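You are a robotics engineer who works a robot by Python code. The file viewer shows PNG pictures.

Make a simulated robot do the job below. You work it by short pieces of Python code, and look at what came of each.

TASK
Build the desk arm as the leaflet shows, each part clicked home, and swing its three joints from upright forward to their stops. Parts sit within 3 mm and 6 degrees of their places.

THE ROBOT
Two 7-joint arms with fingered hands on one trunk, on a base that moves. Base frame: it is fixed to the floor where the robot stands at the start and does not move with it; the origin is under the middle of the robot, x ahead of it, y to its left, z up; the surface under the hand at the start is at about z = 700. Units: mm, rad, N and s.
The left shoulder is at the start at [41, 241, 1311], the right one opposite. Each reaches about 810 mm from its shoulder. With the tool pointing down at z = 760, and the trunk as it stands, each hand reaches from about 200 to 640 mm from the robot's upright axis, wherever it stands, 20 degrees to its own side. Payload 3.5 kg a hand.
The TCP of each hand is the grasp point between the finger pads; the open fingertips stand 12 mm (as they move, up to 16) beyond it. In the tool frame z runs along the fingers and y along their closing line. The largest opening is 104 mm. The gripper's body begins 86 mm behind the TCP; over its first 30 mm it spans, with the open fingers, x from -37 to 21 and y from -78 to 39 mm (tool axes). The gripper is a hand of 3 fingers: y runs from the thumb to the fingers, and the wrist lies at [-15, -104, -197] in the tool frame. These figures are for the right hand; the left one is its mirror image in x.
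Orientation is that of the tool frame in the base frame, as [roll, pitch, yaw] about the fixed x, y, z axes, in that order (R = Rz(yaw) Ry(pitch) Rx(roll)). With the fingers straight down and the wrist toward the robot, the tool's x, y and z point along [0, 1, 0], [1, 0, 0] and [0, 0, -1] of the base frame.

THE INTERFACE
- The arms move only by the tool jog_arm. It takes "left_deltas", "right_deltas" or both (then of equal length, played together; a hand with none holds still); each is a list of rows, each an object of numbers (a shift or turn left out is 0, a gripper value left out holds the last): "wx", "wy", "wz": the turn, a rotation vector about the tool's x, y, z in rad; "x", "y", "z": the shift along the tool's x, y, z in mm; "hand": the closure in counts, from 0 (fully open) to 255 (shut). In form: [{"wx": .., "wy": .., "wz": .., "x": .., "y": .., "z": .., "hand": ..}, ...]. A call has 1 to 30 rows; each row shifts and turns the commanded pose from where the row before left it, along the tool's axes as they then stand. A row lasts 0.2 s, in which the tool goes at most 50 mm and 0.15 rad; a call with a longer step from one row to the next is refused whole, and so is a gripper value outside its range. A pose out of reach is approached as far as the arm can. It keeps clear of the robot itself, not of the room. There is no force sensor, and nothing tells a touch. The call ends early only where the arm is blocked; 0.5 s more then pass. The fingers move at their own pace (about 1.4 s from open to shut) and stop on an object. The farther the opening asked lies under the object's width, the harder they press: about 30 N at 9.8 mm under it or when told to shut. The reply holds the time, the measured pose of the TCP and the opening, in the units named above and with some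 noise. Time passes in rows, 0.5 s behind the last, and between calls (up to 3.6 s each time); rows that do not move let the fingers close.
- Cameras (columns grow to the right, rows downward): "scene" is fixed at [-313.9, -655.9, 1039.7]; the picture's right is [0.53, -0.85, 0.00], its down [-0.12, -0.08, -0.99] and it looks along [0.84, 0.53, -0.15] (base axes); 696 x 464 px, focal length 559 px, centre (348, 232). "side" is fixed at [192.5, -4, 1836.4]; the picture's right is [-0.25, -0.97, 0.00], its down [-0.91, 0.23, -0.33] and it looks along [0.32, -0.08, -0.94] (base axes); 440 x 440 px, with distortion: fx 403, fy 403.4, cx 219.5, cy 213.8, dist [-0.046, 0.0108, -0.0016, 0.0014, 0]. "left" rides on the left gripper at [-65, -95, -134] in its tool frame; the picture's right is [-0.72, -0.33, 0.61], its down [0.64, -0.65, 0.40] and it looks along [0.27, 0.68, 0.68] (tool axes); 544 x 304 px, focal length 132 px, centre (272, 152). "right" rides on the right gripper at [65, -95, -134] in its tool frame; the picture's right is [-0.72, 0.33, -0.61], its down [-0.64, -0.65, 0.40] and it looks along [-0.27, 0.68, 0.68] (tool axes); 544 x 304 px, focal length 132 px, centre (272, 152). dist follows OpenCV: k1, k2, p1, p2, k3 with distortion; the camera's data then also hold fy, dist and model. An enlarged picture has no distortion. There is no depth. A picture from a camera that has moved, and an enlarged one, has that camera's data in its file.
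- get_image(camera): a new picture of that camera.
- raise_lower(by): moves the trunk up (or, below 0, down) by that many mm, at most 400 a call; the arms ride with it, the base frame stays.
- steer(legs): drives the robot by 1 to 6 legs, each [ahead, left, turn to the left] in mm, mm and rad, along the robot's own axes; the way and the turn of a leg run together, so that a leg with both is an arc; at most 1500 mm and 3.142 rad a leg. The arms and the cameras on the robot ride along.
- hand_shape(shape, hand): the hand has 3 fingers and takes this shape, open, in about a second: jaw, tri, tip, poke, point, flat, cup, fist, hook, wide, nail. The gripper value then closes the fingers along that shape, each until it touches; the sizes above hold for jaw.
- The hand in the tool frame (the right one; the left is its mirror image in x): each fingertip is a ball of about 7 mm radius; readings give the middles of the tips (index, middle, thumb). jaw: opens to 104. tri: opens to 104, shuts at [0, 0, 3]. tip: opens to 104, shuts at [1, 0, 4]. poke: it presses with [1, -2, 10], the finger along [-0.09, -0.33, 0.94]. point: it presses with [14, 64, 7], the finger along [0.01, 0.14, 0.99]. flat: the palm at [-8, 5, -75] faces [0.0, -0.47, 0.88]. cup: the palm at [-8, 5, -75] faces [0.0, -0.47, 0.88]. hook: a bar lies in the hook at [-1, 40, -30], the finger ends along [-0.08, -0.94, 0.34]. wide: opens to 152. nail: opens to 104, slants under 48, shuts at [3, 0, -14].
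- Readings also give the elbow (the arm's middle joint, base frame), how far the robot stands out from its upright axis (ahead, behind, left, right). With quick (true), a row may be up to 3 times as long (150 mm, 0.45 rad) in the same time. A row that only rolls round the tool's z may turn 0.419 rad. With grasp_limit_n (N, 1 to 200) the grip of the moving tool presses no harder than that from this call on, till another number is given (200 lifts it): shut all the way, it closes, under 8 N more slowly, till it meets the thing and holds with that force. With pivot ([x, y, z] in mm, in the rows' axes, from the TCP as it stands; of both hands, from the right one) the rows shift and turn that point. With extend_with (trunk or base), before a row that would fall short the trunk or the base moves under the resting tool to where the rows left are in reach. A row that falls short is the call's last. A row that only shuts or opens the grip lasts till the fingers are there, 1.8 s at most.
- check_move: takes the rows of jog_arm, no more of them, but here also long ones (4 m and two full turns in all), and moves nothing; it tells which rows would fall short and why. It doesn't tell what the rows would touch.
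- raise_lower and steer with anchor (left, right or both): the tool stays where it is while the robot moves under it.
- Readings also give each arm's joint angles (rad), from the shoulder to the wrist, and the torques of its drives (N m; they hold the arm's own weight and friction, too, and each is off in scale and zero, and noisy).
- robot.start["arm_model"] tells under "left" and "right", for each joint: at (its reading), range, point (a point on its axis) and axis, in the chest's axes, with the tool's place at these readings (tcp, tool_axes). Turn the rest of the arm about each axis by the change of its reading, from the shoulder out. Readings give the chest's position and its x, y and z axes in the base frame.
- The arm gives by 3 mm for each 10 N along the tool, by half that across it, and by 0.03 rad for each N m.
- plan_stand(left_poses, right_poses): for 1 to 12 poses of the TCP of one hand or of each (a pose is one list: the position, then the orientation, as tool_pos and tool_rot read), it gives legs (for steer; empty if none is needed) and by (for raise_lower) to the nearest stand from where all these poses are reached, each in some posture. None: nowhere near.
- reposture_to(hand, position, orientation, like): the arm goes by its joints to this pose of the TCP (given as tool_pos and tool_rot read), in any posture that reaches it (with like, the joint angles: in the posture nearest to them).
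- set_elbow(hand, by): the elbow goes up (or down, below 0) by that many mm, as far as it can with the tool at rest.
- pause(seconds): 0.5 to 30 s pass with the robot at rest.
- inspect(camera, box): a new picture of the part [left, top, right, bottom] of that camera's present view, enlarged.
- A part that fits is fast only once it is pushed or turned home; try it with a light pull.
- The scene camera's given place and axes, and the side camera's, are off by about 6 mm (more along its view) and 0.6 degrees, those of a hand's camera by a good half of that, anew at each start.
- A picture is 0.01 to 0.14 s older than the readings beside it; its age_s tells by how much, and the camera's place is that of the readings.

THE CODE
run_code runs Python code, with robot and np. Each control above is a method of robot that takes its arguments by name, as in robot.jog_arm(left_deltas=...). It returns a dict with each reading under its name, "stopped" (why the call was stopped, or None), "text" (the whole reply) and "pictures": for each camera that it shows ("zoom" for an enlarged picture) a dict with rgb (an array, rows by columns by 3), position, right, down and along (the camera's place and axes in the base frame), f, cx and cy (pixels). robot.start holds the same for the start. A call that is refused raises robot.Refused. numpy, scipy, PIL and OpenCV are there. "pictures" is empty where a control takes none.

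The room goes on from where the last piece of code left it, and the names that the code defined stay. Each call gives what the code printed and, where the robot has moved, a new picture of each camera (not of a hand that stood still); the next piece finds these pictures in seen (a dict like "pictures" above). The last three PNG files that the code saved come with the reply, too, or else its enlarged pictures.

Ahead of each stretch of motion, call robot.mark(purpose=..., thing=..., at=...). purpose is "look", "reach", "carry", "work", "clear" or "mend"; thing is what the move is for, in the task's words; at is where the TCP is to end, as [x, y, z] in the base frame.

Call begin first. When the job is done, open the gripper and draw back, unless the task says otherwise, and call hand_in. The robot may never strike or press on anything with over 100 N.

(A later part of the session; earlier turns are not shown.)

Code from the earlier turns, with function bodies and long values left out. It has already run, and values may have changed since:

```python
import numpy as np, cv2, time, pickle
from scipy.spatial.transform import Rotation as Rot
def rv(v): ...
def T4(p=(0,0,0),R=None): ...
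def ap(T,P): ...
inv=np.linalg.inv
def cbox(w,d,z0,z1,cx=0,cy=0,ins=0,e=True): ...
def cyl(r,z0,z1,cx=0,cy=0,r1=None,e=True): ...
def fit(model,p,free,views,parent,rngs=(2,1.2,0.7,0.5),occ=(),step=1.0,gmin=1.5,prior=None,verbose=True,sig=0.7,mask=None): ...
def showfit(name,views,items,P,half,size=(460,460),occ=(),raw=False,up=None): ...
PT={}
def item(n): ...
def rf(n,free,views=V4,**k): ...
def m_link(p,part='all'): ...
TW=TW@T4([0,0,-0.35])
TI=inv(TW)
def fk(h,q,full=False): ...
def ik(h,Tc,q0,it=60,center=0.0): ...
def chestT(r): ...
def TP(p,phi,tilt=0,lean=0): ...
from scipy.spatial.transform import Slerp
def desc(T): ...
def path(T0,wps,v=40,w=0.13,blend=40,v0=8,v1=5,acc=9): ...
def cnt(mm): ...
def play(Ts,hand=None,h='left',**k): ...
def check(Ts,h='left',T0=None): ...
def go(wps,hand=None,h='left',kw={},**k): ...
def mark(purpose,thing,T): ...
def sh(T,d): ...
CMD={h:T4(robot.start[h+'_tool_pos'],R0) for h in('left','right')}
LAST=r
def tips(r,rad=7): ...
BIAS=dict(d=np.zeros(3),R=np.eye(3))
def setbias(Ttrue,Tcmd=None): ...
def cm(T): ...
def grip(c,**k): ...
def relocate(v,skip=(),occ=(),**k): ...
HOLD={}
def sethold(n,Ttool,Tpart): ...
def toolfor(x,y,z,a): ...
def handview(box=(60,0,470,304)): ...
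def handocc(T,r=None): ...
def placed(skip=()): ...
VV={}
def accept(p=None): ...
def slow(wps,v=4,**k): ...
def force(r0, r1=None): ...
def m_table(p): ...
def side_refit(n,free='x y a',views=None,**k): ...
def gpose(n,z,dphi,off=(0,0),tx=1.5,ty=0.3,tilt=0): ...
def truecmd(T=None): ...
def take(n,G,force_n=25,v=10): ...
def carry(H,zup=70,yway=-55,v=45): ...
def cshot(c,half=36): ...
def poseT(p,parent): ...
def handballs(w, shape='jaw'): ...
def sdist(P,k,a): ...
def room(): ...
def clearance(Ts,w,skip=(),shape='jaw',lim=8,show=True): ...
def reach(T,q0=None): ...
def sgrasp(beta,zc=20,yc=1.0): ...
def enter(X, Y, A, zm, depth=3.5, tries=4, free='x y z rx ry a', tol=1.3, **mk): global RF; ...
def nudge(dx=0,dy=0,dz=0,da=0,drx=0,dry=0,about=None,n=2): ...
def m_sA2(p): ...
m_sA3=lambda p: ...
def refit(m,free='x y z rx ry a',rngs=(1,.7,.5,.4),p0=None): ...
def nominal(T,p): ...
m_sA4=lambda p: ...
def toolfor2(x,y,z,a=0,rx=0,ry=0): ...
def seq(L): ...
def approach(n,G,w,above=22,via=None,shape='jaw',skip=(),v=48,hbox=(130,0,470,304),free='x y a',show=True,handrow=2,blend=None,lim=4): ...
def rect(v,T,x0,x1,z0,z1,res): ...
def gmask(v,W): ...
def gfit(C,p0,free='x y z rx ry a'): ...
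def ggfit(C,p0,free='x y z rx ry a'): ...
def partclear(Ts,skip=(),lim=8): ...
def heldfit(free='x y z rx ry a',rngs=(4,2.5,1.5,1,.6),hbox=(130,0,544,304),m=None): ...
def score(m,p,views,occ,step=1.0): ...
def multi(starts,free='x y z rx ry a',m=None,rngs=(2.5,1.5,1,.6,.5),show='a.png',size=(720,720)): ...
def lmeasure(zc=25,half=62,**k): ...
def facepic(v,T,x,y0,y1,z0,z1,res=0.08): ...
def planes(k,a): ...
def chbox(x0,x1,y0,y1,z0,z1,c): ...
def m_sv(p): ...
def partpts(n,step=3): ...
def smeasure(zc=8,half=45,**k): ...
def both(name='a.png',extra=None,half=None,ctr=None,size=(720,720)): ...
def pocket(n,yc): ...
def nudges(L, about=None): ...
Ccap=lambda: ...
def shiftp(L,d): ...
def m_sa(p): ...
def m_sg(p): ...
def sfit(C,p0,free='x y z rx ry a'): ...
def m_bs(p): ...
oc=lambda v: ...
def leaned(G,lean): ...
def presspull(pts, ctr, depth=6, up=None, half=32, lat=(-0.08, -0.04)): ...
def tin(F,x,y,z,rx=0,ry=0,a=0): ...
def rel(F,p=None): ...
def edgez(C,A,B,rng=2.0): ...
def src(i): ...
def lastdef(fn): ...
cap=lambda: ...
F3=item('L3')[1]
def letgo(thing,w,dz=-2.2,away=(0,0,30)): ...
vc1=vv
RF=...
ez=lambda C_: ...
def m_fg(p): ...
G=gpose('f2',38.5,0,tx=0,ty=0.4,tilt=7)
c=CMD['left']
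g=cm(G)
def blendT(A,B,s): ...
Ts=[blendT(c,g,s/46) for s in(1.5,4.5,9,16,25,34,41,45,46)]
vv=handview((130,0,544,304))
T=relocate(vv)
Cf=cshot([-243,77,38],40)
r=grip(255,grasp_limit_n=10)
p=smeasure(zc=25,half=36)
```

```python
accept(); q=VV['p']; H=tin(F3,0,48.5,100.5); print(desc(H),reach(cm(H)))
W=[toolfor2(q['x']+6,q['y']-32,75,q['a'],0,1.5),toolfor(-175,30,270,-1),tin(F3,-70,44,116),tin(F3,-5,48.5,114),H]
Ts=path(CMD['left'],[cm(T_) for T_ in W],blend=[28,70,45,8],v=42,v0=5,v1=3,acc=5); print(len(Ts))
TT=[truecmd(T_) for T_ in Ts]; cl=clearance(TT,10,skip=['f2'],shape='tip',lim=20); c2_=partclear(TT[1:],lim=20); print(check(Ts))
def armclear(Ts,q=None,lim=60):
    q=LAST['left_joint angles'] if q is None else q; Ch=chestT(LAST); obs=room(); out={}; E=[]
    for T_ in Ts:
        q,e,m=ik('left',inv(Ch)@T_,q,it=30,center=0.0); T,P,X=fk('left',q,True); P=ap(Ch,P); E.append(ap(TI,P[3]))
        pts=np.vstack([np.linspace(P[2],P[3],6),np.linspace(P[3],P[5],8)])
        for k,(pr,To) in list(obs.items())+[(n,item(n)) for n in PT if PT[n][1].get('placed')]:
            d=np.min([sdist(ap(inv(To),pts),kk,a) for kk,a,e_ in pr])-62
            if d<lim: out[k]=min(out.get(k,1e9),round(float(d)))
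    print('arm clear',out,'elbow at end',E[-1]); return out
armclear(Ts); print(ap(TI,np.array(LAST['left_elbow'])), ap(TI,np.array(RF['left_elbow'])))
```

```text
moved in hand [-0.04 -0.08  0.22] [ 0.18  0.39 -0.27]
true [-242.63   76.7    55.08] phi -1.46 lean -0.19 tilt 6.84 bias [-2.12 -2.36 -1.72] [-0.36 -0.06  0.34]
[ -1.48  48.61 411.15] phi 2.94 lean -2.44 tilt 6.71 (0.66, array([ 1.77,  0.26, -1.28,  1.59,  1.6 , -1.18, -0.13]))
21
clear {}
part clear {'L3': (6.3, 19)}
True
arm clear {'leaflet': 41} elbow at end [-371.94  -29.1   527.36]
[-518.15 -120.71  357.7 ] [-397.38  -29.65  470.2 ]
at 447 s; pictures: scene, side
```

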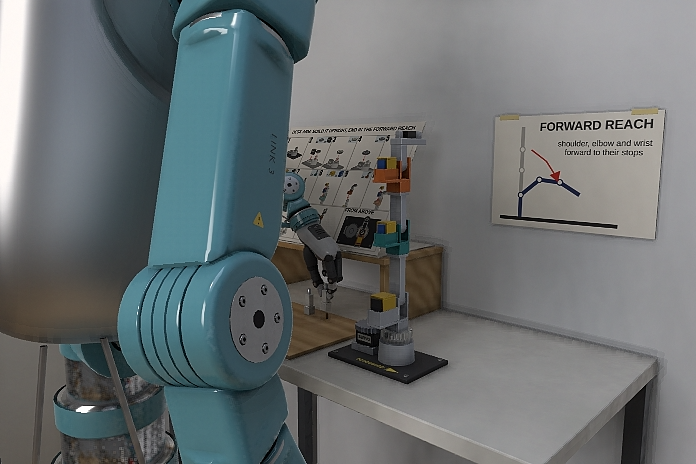

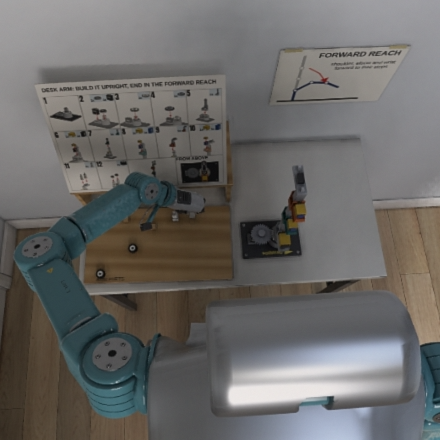

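```python
play(Ts)
p=smeasure(zc=5,half=45,rngs=(3,2,1.2,.7,.45)); rel(F3)
def barfit(free='x y z ry a'):
    occ=[handocc(VV['T']),(VV['m'](VV['p']),poseT(VV['p'],TW))]+placed(['L3',HOLD['n']])+[(m_link(PT['L3'][1],'low'),F3)]
    q=fit(lambda p:m_link(p,'up'),PT['L3'][1],free,VV['vs'],TW,occ=occ,rngs=(1.2,.8,.5,.4),step=.7); Fb=poseT(q,TW)
    print('pegs',ap(TI@Fb,[0,0,82.5]),ap(TI@Fb,[0,50,82.5])); return q,Fb
qb,Fb=barfit(); rel(Fb)
showfit('a.png',VV['vs'],[(m_fg(p),poseT(p,TW)),(m_link(qb,'up'),Fb)],ap(TW,[0,35,372]),45,(760,760),occ=[handocc(VV['T'])])
```

```text
t 451.2 [ -0.84  51.94 411.  ] phi 2.61 lean -2.25 tilt 6.65 | off [-1.47  0.98 -1.87] [-0.42  0.13  0.01] | w 9.8 
loc: 13 pts 0.12, 2274 edges 0.25; sd [0.07 0.06 0.07] ex [ 0.63 -4.06  2.41] [0.03 0.01 0.12]
true - reading [-0.75 -0.95  1.21] [ 0.07 -0.04  0.02]
{'x': -0.77, 'y': 50.89, 'z': 374.91, 'rx': -0.36, 'ry': 0.16, 'a': 3.67} [('left', 135, 0.1), ('scene', 228, 0.12)]
x -0.77 y 50.89 z 374.91 rx -0.36 ry 0.16 a 3.67 | expected x -1.06 y 50.98 z 375.25 rx 0.00 ry 0.15 a 0.59 | score 0.66
  rel x 0.13 y 50.79 z 101.21 rx -0.36 ry 0.16 a 2.77
{'x': -0.69, 'y': 0.1, 'z': 273.9, 'ry': 0.75, 'a': 0.54} [('left', 856, 0.14), ('scene', 846, 0.2)]
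pegs [  0.39   0.1  356.4 ] [ -0.08  50.1  356.4 ]
  rel x -0.93 y 50.80 z 101.00 rx -0.37 ry -0.59 a 3.13
at 451 s; pictures: scene, left, side, a.png
```

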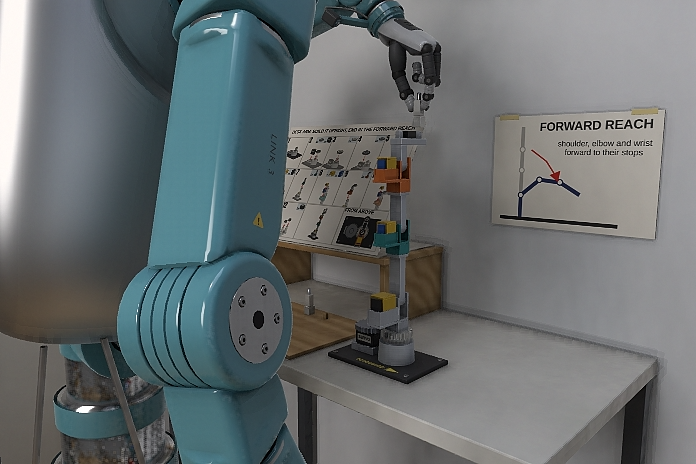

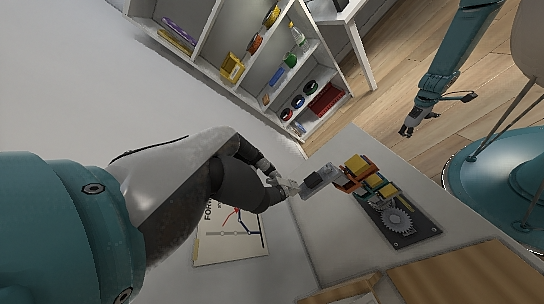

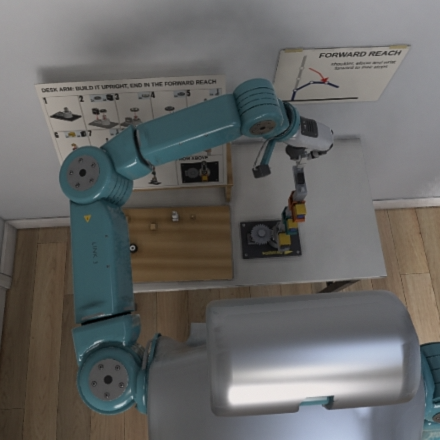

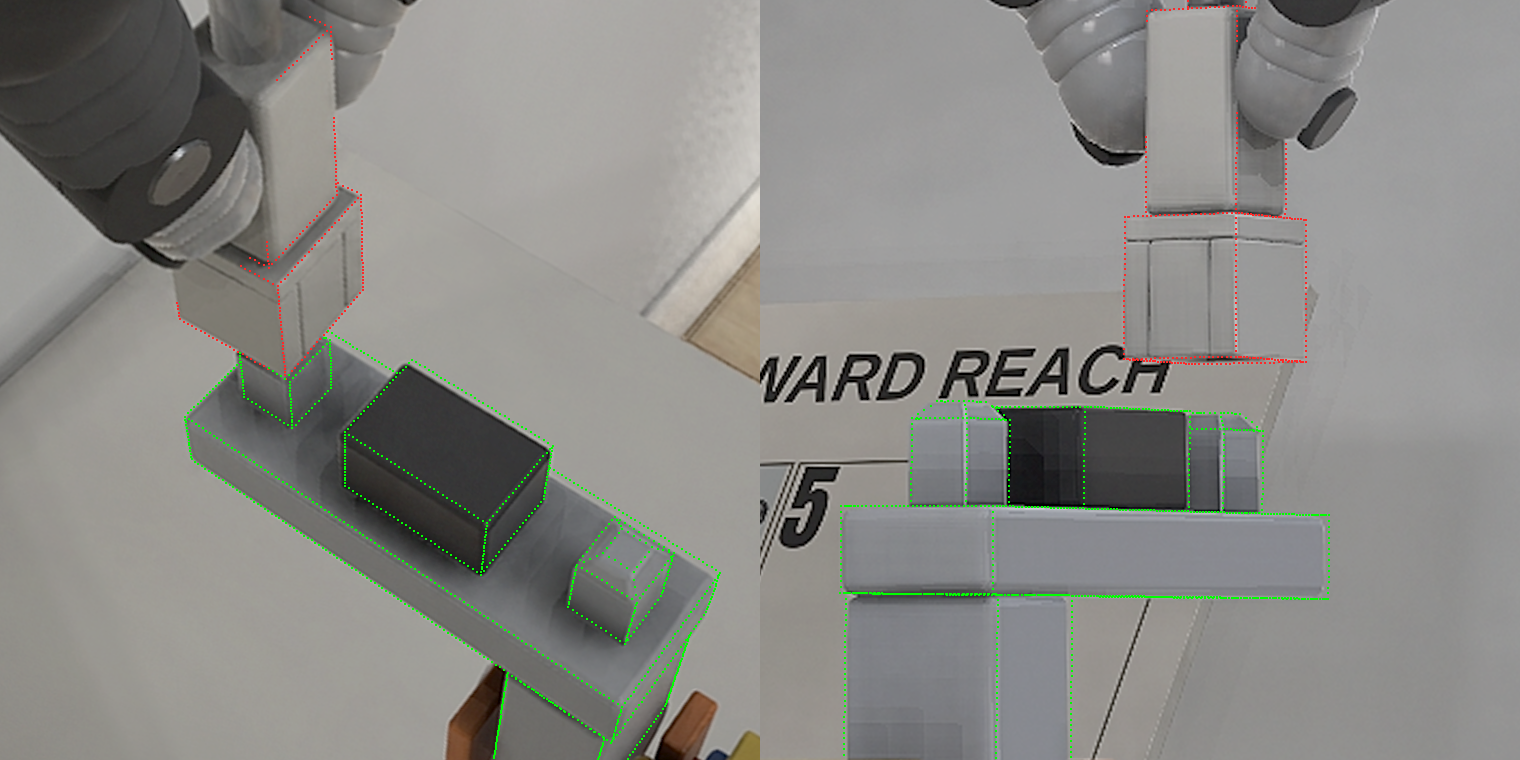

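```python
accept(); RF=LAST; YP=50
slow([tin(Fb,-0.3,YP,96.4)],v=3); p=smeasure(zc=8,half=40,show=None); q=rel(Fb)
if max(abs(q['x']),abs(q['y']-YP))<1.6 and abs(q['a'])<3:
    accept(); slow([tin(Fb,-0.1,YP,94.8),tin(Fb,-0.2,YP,88)],v=2.5,blend=0.8); print('F',force(RF)); p=smeasure(zc=10,half=40); q=rel(Fb)
showfit('a.png',VV['vs'],[(m_fg(p),poseT(p,TW)),(m_link(qb,'up'),Fb)],ap(TW,[0,45,372]),36,(760,760),occ=[handocc(VV['T'])])
```

```text
moved in hand [ 0.29 -0.09 -0.34] [-0.36  0.02  3.08]
true [ -1.59  50.99 412.21] phi 2.62 lean -2.29 tilt 6.71 bias [-2.22  0.03 -0.66] [-0.36  0.09  0.03]
t 451.8 [  0.95  51.67 406.3 ] phi -0.30 lean -2.02 tilt 7.05 | off [-0.64  1.68 -1.97] [-0.37 -0.21  0.25] | w 9.8 
loc: 16 pts 0.17, 2225 edges 0.28; sd [0.07 0.06 0.07] ex [ 1.35 -4.41  3.33] [-0.28 -0.12 -0.12]
true - reading [-1.76 -1.98  1.18] [0.12 0.08 0.25]
{'x': -0.09, 'y': 49.92, 'z': 369.93, 'rx': -0.04, 'ry': 0.42, 'a': 1.49} [('left', 134, 0.11), ('scene', 221, 0.1)]
x -0.09 y 49.92 z 369.93 rx -0.04 ry 0.42 a 1.49 | expected x -0.23 y 49.84 z 370.17 rx 0.10 ry 0.52 a 1.01 | score 0.70
  rel x -0.20 y 49.83 z 96.02 rx -0.05 ry -0.33 a 0.95
moved in hand [ 0.14  0.08 -0.25] [-0.15 -0.1   0.48]
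true [ -0.81  49.68 407.48] phi -0.05 lean -1.94 tilt 7.17 bias [-2.4 -0.3 -0.8] [-0.25 -0.13  0.5 ]
t 453.1 [  0.58  50.38 398.5 ] phi -1.24 lean -1.28 tilt 7.11 | off [-1.11  0.23 -1.76] [-0.34  0.2   0.26] | w 9.8 
F [ 2.32  0.44 -0.64]
loc: 16 pts 0.12, 2268 edges 0.25; sd [0.07 0.06 0.07] ex [ 1.91 -5.13  1.95] [ 0.12 -0.01  0.14]
true - reading [-1.54 -1.26  0.97] [ 0.02  0.   -0.03]
{'x': -0.75, 'y': 49.96, 'z': 362.21, 'rx': 1.2, 'ry': 1.01, 'a': -0.46} [('left', 131, 0.12), ('scene', 215, 0.07)]
x -0.75 y 49.96 z 362.21 rx 1.20 ry 1.01 a -0.46 | expected x -0.68 y 49.32 z 361.91 rx -0.07 ry 1.08 a 0.26 | score 0.72
  rel x -0.75 y 49.87 z 88.30 rx 1.21 ry 0.25 a -0.99
at 453 s; pictures: scene, left, side, a.png
```

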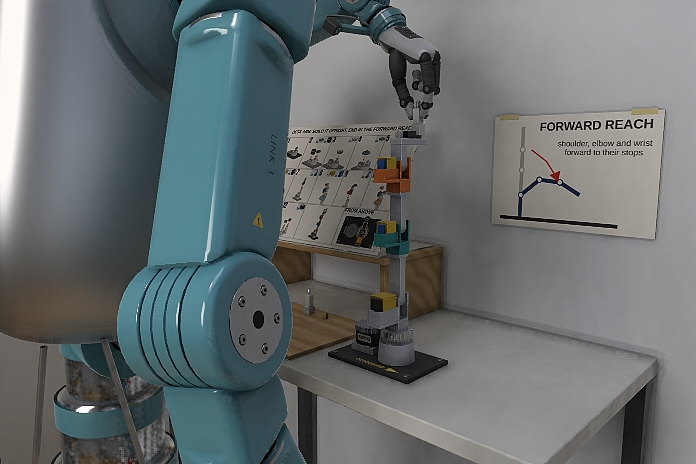

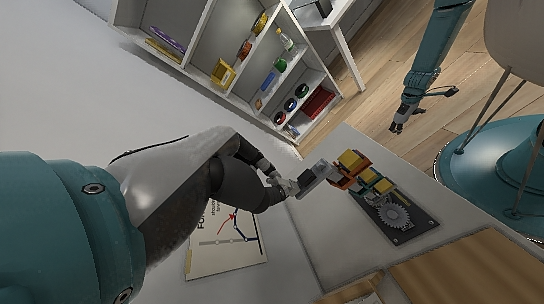

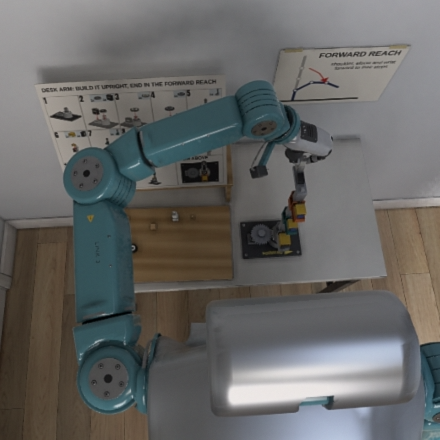

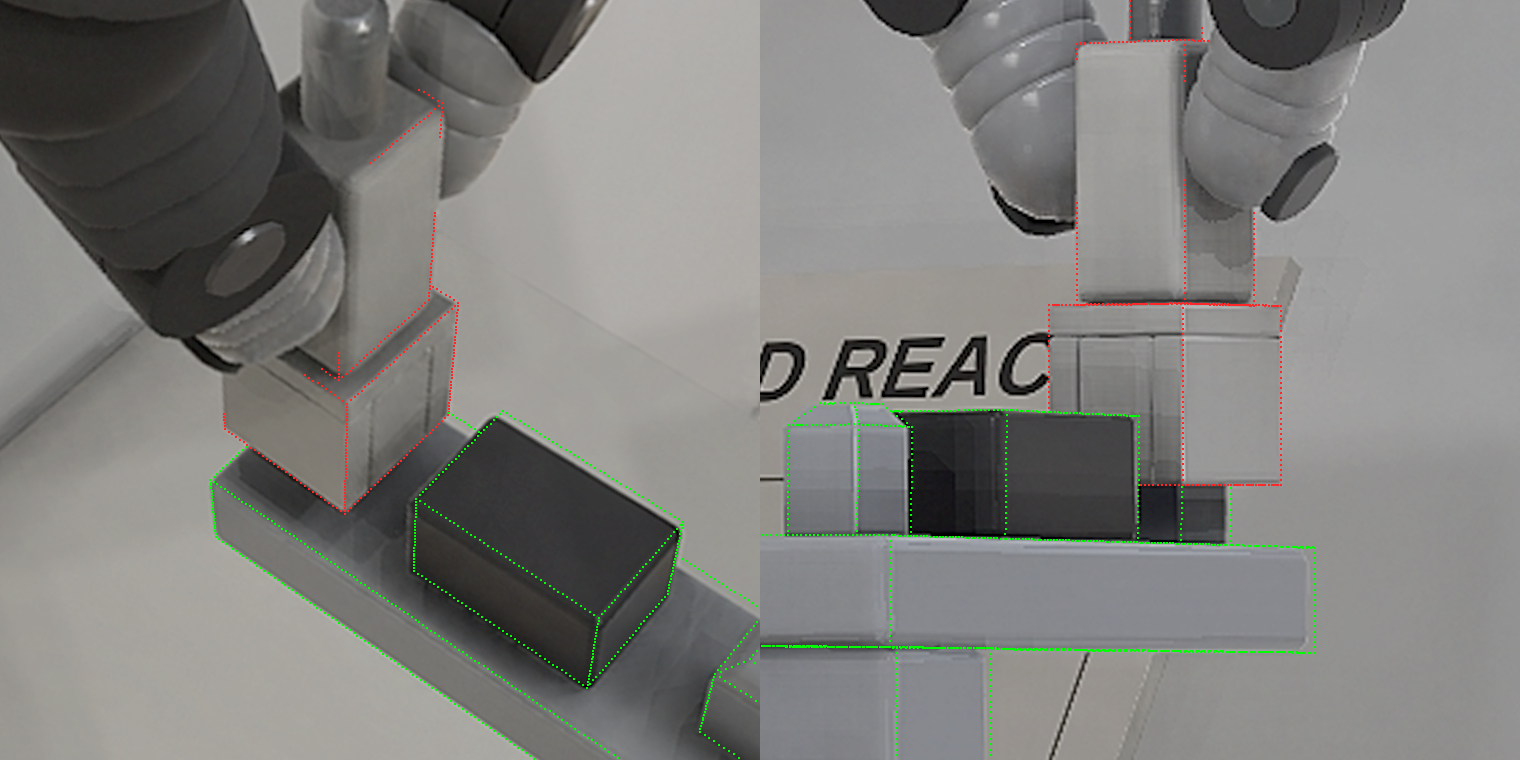

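```python
accept(); RF=LAST; mark('work','finger',tin(Fb,0,YP,82.5))
slow([tin(Fb,-0.6,YP,82.4,0,-0.3)],v=3); print('F',force(RF)); p=smeasure(zc=10,half=40); qb,Fb=barfit(); q=rel(Fb)
showfit('a.png',VV['vs'],[(m_fg(p),poseT(p,TW)),(m_link(qb,'up'),Fb)],ap(TW,[0,45,372]),36,(760,760),occ=[handocc(VV['T'])])
```

```text
moved in hand [-0.08  0.65  0.3 ] [ 1.27 -0.07 -0.71]
true [ -0.96  49.11 399.47] phi -1.28 lean -1.28 tilt 7.12 bias [-2.65 -1.03 -0.79] [-0.32  0.2   0.23]
t 454.1 [ -1.2   52.28 392.1 ] phi -0.51 lean -1.69 tilt 5.90 | off [-2.6   1.24 -2.27] [-0.36  0.39 -0.04] | w 9.8 
F [-3.08 -1.12  0.59]
loc: 16 pts 0.19, 2259 edges 0.27; sd [0.07 0.06 0.07] ex [-0.18 -5.59  3.31] [ 0.08 -0.02  0.09]
true - reading [ 0.06 -1.84  1.5 ] [ 0.13 -0.02  0.08]
{'x': -0.34, 'y': 50.27, 'z': 356.58, 'rx': -0.25, 'ry': 0.35, 'a': 0.43} [('left', 128, 0.1), ('scene', 178, 0.08)]
x -0.34 y 50.27 z 356.58 rx -0.25 ry 0.35 a 0.43 | expected x -0.68 y 50.58 z 356.33 rx 0.10 ry 0.62 a 0.34 | score 0.72
{'x': 0.23, 'y': 0.35, 'z': 273.68, 'ry': 0.23, 'a': 0.34} [('left', 724, 0.14), ('scene', 728, 0.11)]
pegs [  0.56   0.35 356.18] [  0.27  50.35 356.18]
  rel x -0.61 y 49.93 z 82.89 rx -0.25 ry 0.12 a 0.09
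at 454 s; pictures: scene, left, side, a.png
```

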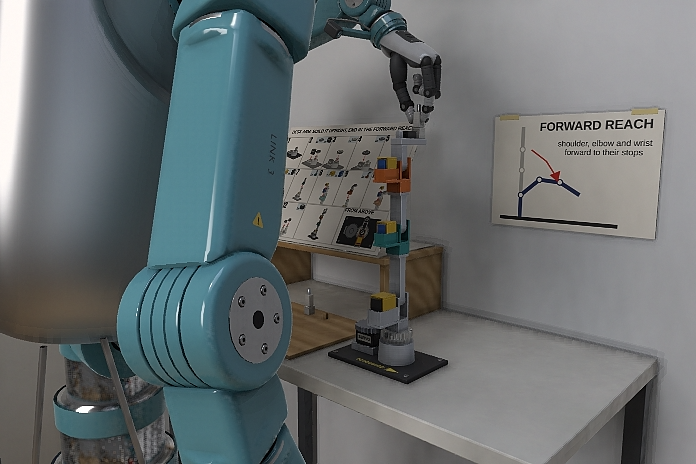

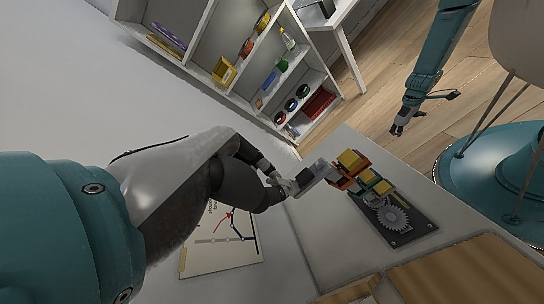

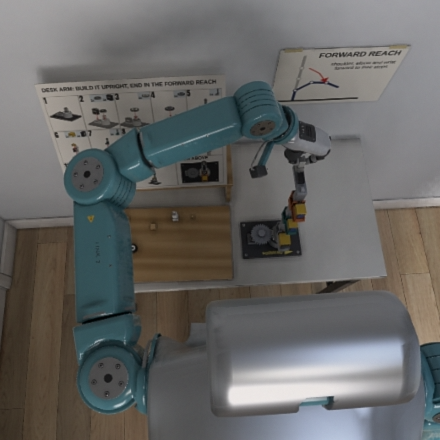

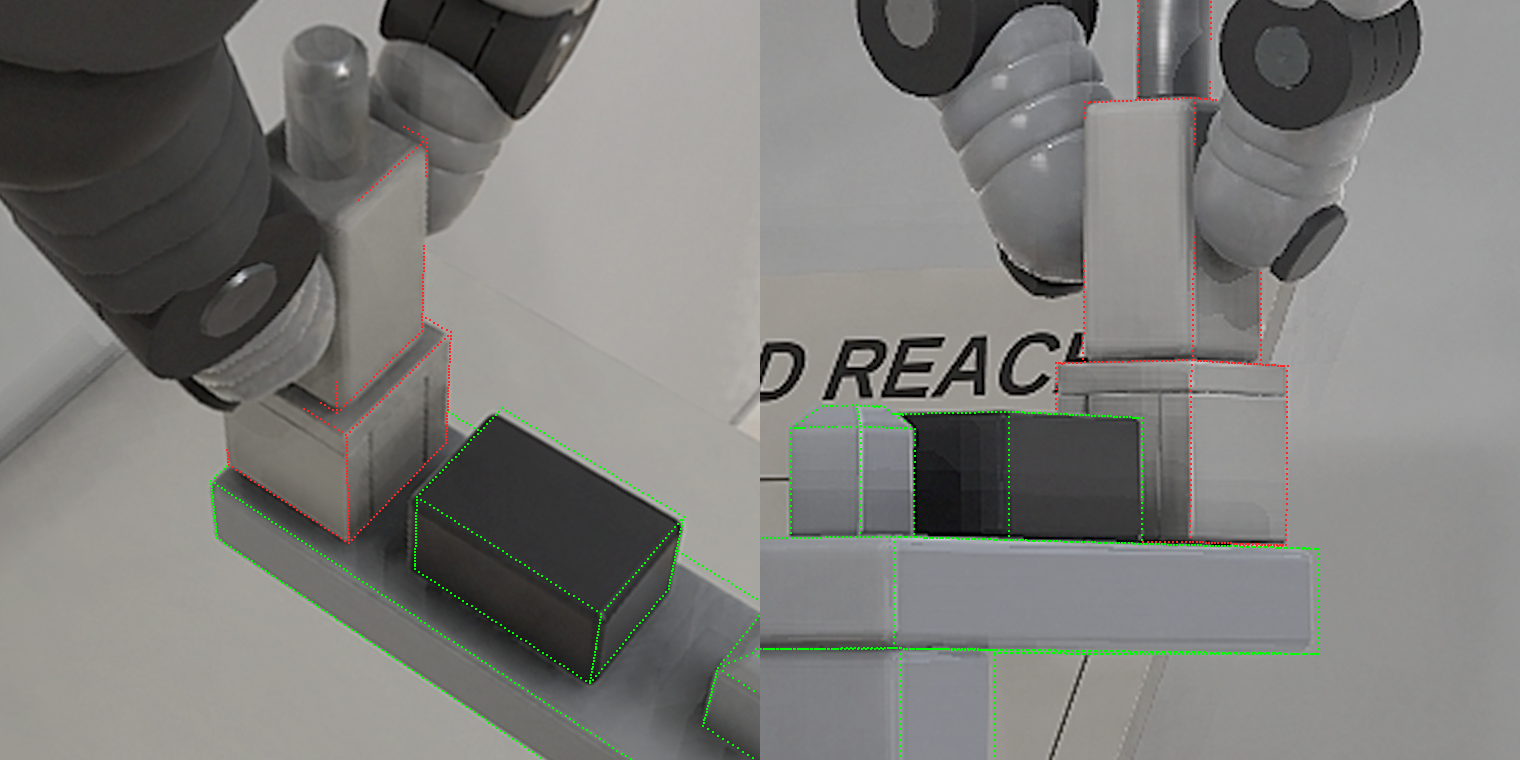

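```python
ptsb=[ap(TI@Fb,[8,42.2,99]),ap(TI@Fb,[8,57.8,97]),ap(TI@Fb,[11,58,77])]
CC=presspull(ptsb,[0,45,368],depth=4.5,up=3.2,half=30,lat=(-0.08,-0.08)); print(force(RF))
p=smeasure(zc=10,half=40,show=None); qb,Fb=barfit(); q=rel(Fb); showfit('a.png',list(CC),[],ap(TW,[0,48,368]),22,(500,560))
```

```text
t 454.7 [  0.39  51.36 390.7 ] phi -0.37 lean -1.91 tilt 6.19 | off [-0.65  0.68  0.83] [-0.07  0.16  0.11] | w 9.6 
  press F [ 0.28 -0.86 -5.38] [(array([ 0.  , -0.33]), 0.94), (array([ 0.15, -0.35]), 0.97), (array([0.01, 0.05]), 0.99)]
t 455.6 [ -0.52  52.41 393.3 ] phi -0.55 lean -1.46 tilt 6.02 | off [-1.92  1.37 -4.27] [-0.24  0.61 -0.07] | w 9.8 
  pull F [2.5  1.93 5.22] [(array([-0.14,  0.12]), 0.92), (array([-0.27,  0.12]), 0.97), (array([-0.25,  0.22]), 0.99)]
[-0.57  0.82  5.8 ]
loc: 16 pts 0.16, 2269 edges 0.26; sd [0.07 0.06 0.07] ex [ 1.29 -4.13  2.34] [ 0.1  -0.04  0.03]
true - reading [-0.7  -2.13  0.66] [-0.04 -0.11  0.11]
{'x': -0.36, 'y': 50.11, 'z': 356.34, 'rx': -0.32, 'ry': 0.17, 'a': 0.34} [('left', 144, 0.1), ('scene', 171, 0.08)]
x -0.36 y 50.11 z 356.34 rx -0.32 ry 0.17 a 0.34 | expected x -0.83 y 50.38 z 356.69 rx 0.05 ry 0.75 a 0.34 | score 0.72
{'x': 0.2, 'y': 0.13, 'z': 273.74, 'ry': 0.18, 'a': 0.28} [('left', 732, 0.15), ('scene', 730, 0.13)]
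pegs [  0.46   0.13 356.24] [  0.21  50.12 356.24]
  rel x -0.57 y 49.99 z 82.60 rx -0.32 ry -0.00 a 0.06
at 456 s; pictures: scene, side, a.png
```

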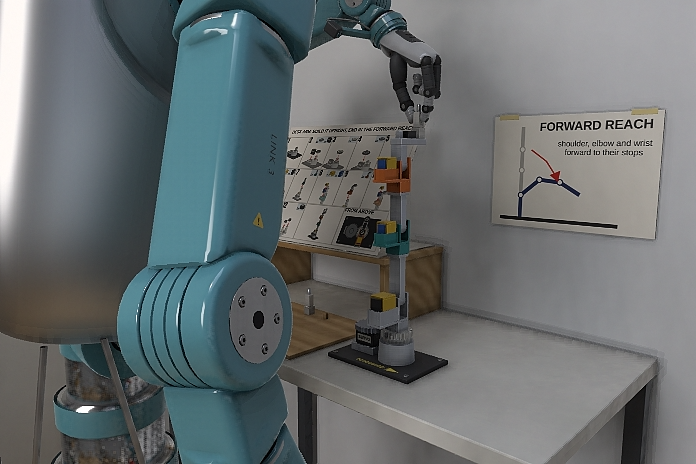

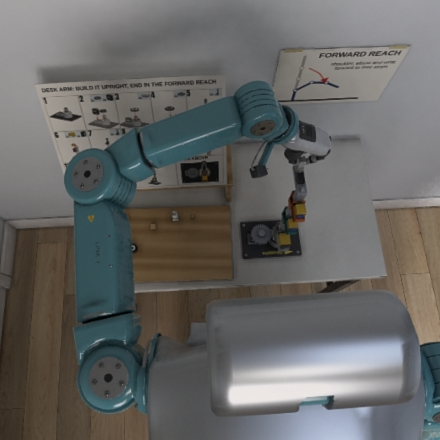

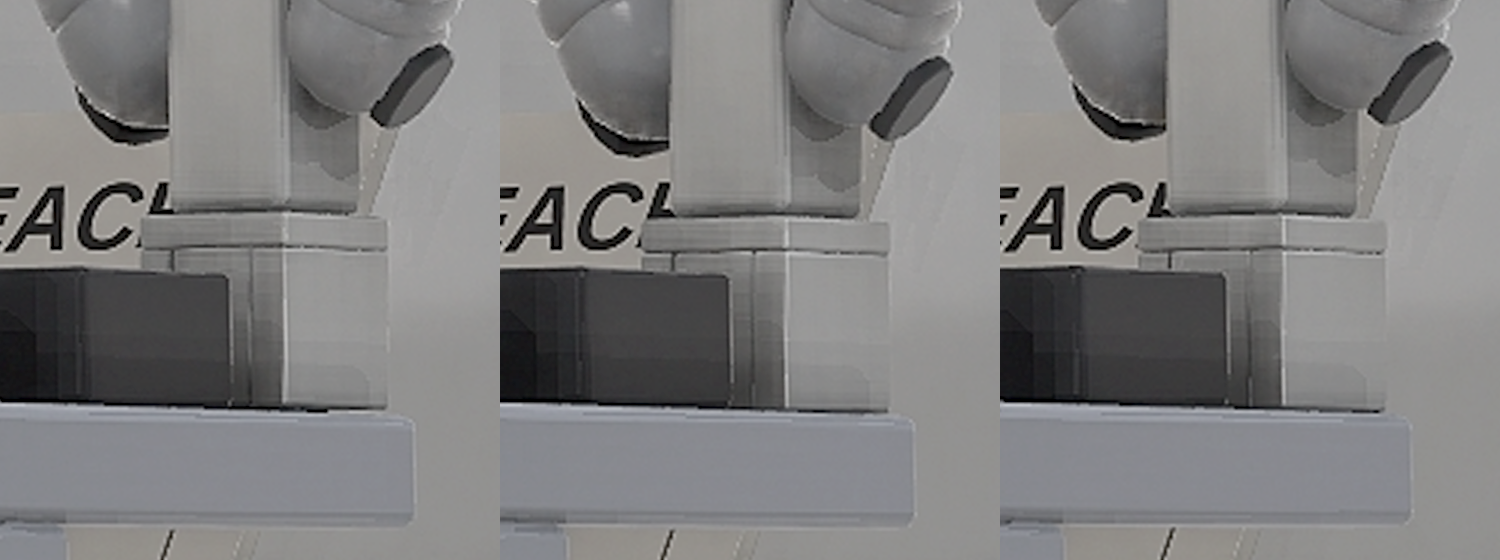

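```python
PT['f2'][1].update({k:p[k] for k in('x','y','z','a')},rx=0,ry=0,placed=True)
letgo('finger',27,dz=-2.6,away=(0,0,40))
c=CMD['left']; G=gpose('f1',38.7,0,tx=0.3,ty=0.7,tilt=7); mark('reach','finger',G)
BIAS['d']=TW[:3,:3]@np.array([-2.2,-2.9,-0.7]); BIAS['R']=TW[:3,:3]@rv(np.radians([-0.35,-0.05,0.33]))@TW[:3,:3].T
W=[sh(c,[0,0,50]),cm(TP([-90,45,425],0,7)),cm(sh(G,[25,-42,150])),cm(G@T4([0,0,-40])),cm(G)]
Ts=path(c,W,v=48,blend=[16,50,50,14],v0=7,v1=3,acc=8); print(len(Ts))
cl=clearance([truecmd(T_) for T_ in Ts],27,shape='tip',lim=14); assert all(x[0]>2.5 for x in cl.values()) and check(Ts); armclear(Ts)
play(Ts)
vv=handview((130,0,544,304)); T=relocate(vv); setbias(T); rf('f1','x y a',views=[vv],rngs=(1.2,.8,.5),step=.7); print(ap(inv(item('f1')[1])@T,np.array(LAST['left_fingertips'])))
Cf=cshot([-293,77,38],40); Cs=cshot([0,30,372],50)
q=fit(m_fg,PT['f2'][1],'x z ry',[Cs],TW,occ=[item('L3')],rngs=(1.6,.6,.4))
showfit('a.png',[vv,Cf],[item('f1'),(tips(LAST),T)],ap(TW,[-293,77,38]),40,(700,700))
showfit('b.png',[Cs],[item('f2'),(m_link(qb,'up'),Fb)],ap(TW,[0,30,372]),45,(700,700))
```

```text
t 457.2 [ -0.2   52.36 393.  ] phi -0.40 lean -1.68 tilt 6.02 | off [-1.6   1.33 -1.97] [-0.24  0.38  0.08] | w 27.9 
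19
clear {'f1': (6.1, [0, -22, 3], 17), 'f2': (7.1, [0, 20, 4], 0)}
arm clear {'leaflet': 26, 'shelf': 46} elbow at end [-536.09 -137.28  356.74]
t 461.4 [-291.84   79.48   36.5 ] phi -1.35 lean 0.15 tilt 6.99 | off [-1.26 -0.49 -2.86] [-0.36  0.1   0.33] | w 27.9 
loc: 9 pts 0.14, 1721 edges 0.27; sd [0.08 0.07 0.05] ex [ 1.13 -5.45  2.87] [-0.02  0.   -0.01]
true - reading [-0.66 -1.92  1.59] [-0.02  0.02 -0.01]
true [-292.5    77.57   38.09] phi -1.36 lean 0.16 tilt 6.97 bias [-1.92 -2.41 -1.28] [-0.38  0.11  0.31]
f1 {'x': -293.29, 'y': 77.42, 'a': -2.11} [('left', 455, 0.09)]
[[ 22.27   1.39  33.71]
 [ -3.5    2.44  86.74]
 [-20.01  -0.29  34.8 ]]
{'x': -0.4, 'z': 356.33, 'ry': 0.38} [('scene', 216, 0.07)]
at 461 s; pictures: scene, left, side, a.png, b.png
```

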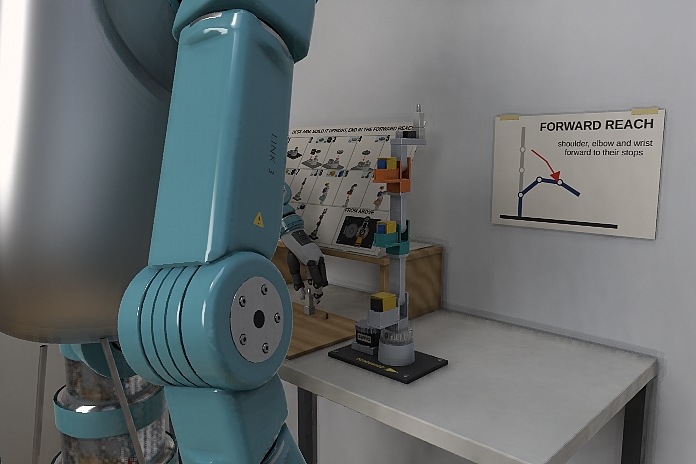

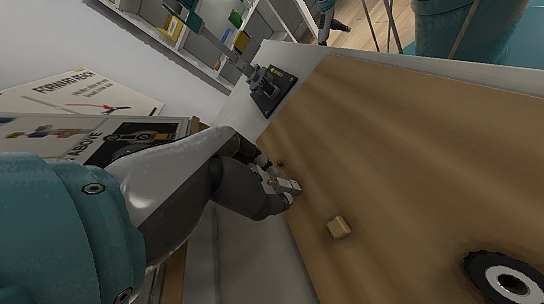

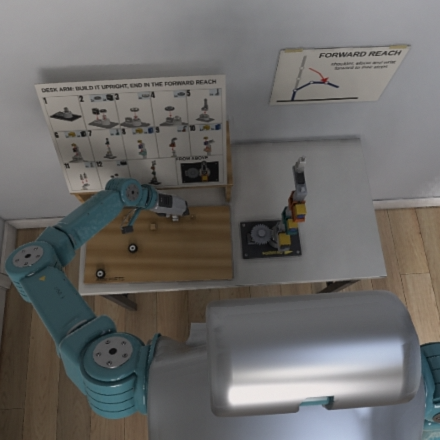

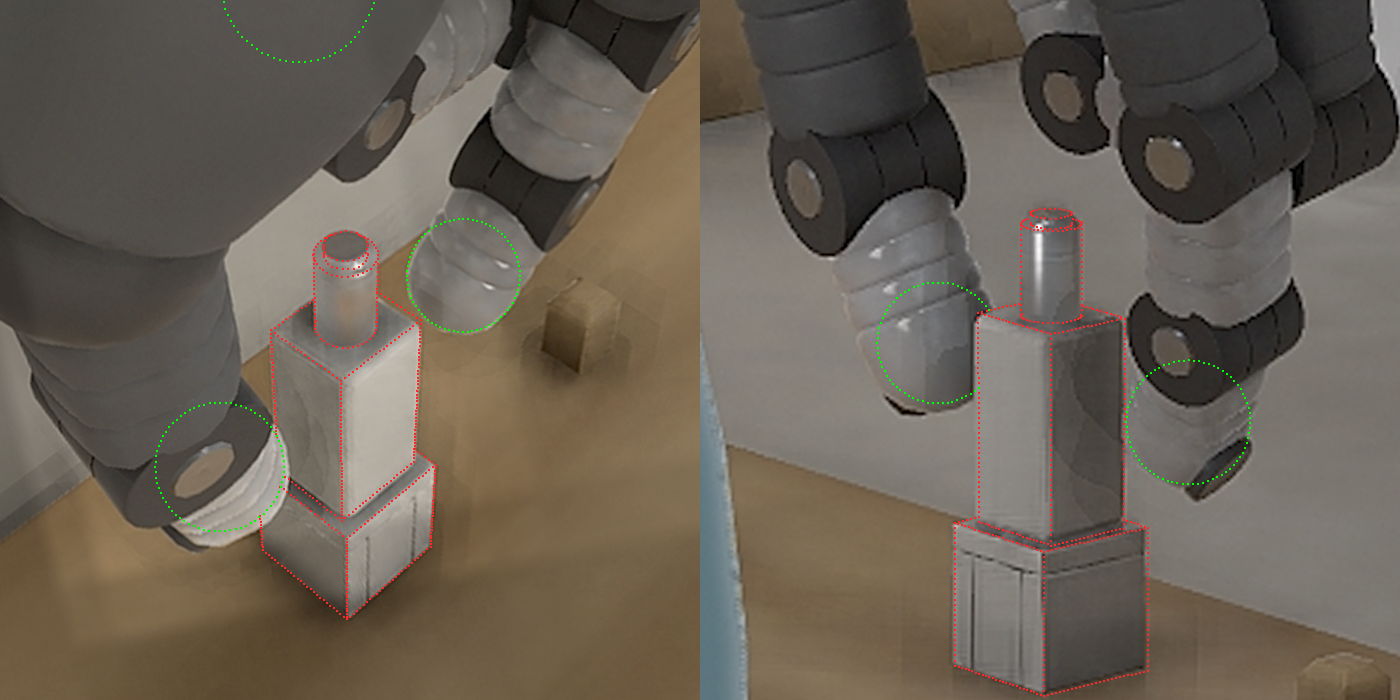

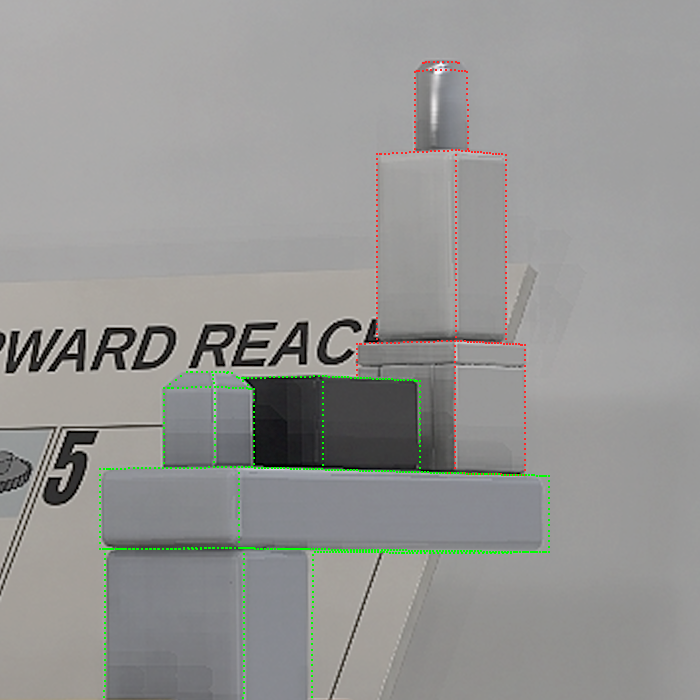

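```python
r=grip(255,grasp_limit_n=10); print(r['left_fingertips']); sethold('f1',truecmd(),item('f1')[1])
mark('carry','finger',tin(Fb,0,0,82.5))
go([sh(CMD['left'],[-0.3,-0.3,18])],v=7,v0=3,v1=4,acc=3); print(LAST['left_fingertips'])
p=smeasure(zc=20,half=40,rngs=(3,2,1.2,.7,.45)); print(ap(inv(poseT(p,TW))@VV['T'],np.array(LAST['left_fingertips'])))
```

```text
t 462.7 [-292.33   79.39   36.5 ] phi -1.34 lean 0.20 tilt 6.99 | off [-1.75 -0.58 -2.86] [-0.35  0.15  0.33] | w 10.6 
[[-1.2, 9.9, 3.8], [9.4, -4.3, -49.2], [0.3, -13.5, 3.4]]
in tool [-4.79 -0.69 37.79]
t 464.0 [-294.55   78.77   57.8 ] phi -1.23 lean 0.20 tilt 6.99 | off [-3.68 -0.9   0.44] [-0.35  0.15  0.45] | w 9.6 
[[-1.2, 9.9, 3.8], [9.6, -2.8, -60.0], [-0.5, -11.6, 3.0]]
loc: 8 pts 0.03, 1889 edges 0.28; sd [0.09 0.07 0.04] ex [-0.28 -4.36  1.99] [0.07 0.02 0.04]
true - reading [-0.02 -1.39 -1.07] [ 0.03  0.03 -0.05]
{'x': -295.85, 'y': 76.76, 'z': 19.07, 'rx': -0.17, 'ry': 1.66, 'a': -4.0} [('left', 159, 0.07), ('scene', 230, 0.15)]
x -295.85 y 76.76 z 19.07 rx -0.17 ry 1.66 a -4.00 | expected x -295.41 y 77.26 z 18.64 rx 0.05 ry 0.07 a -2.02 | score 0.72
[[ 10.17   0.29  34.01]
 [ -4.24   2.3   98.33]
 [-11.35  -0.14  34.36]]
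at 464 s; pictures: scene, left, side, a.png
```

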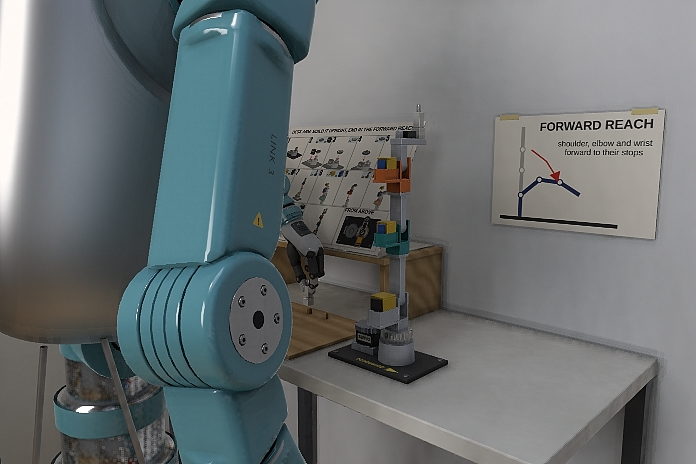

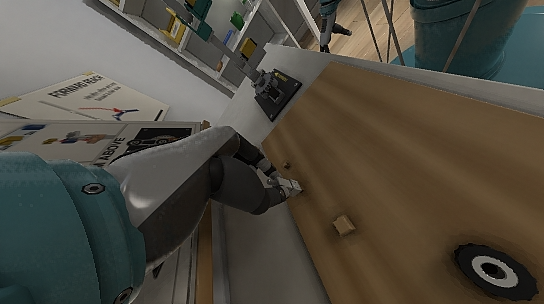

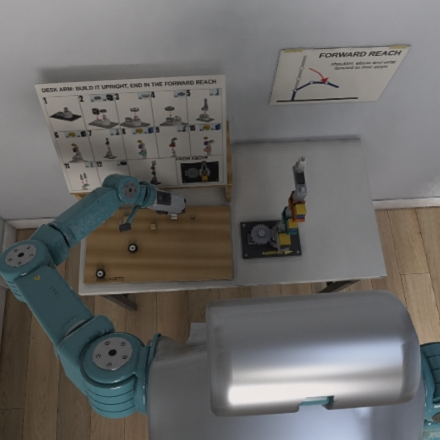

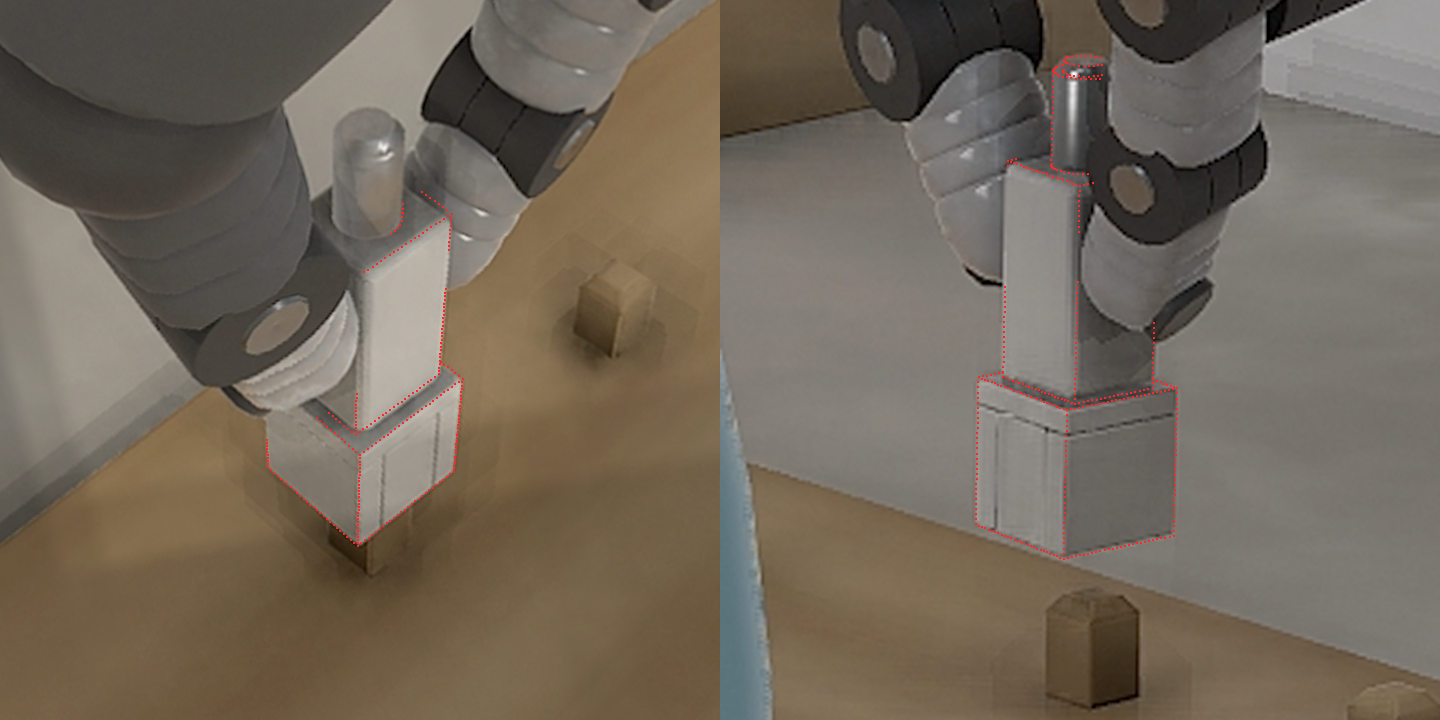

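```python
accept(); q=VV['p']; H=tin(Fb,-0.5,-2.2,99.5,0,0,-2)
W=[toolfor2(q['x']+8,q['y']-34,75,q['a'],0,1.5),toolfor(-185,10,270,-3),tin(Fb,-70,-3,116,0,0,-2),tin(Fb,-5,-2.2,113,0,0,-2),H]
Ts=path(CMD['left'],[cm(T_) for T_ in W],blend=[28,70,45,8],v=42,v0=5,v1=3,acc=5); print(len(Ts))
TT=[truecmd(T_) for T_ in Ts]; cl=clearance(TT,10,skip=['f1'],shape='tip',lim=20); c2_=partclear(TT[1:],lim=20); armclear(Ts)
assert all(x[0]>3 for x in list(cl.values())+list(c2_.values())) and check(Ts)
play(Ts)
p=smeasure(zc=5,half=45,rngs=(3,2,1.2,.7,.45)); qb,Fb=barfit(); q=rel(Fb)
showfit('a.png',VV['vs'],[(m_fg(p),poseT(p,TW)),(m_link(qb,'up'),Fb)],ap(TW,[0,10,372]),42,(760,760),occ=[handocc(VV['T'])])
```

```text
moved in hand [-0.42 -0.52  0.42] [-0.3   1.58 -1.98]
true [-294.57   77.38   56.73] phi -1.28 lean 0.24 tilt 7.02 bias [-3.69 -2.29 -0.64] [-0.33  0.19  0.4 ]
21
clear {}
part clear {'L3': (5.1, 19)}
arm clear {'leaflet': 42} elbow at end [-374.54  -29.85  532.42]
t 468.7 [  2.75   1.83 408.5 ] phi 0.90 lean -1.51 tilt 7.39 | off [-1.25  1.1  -3.06] [-0.16 -0.08  0.3 ] | w 9.7 
loc: 17 pts 0.12, 2492 edges 0.26; sd [0.07 0.06 0.08] ex [ 0.83 -5.44  2.23] [-0.   -0.02  0.13]
true - reading [-0.57 -0.75  1.7 ] [-0.02  0.    0.02]
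{'x': 1.91, 'y': -0.15, 'z': 372.74, 'rx': -0.43, 'ry': 0.58, 'a': 3.43} [('left', 139, 0.08), ('scene', 231, 0.11)]
x 1.91 y -0.15 z 372.74 rx -0.43 ry 0.58 a 3.43 | expected x 2.06 y 0.66 z 372.51 rx 0.15 ry -0.08 a -1.80 | score 0.70
{'x': -0.71, 'y': 0.55, 'z': 273.88, 'ry': 0.85, 'a': 0.39} [('left', 581, 0.14), ('scene', 736, 0.17)]
pegs [  0.51   0.55 356.37] [  0.17  50.55 356.37]
  rel x 1.16 y -0.71 z 98.89 rx -0.44 ry -0.26 a 3.04
at 469 s; pictures: scene, left, side, a.png
```

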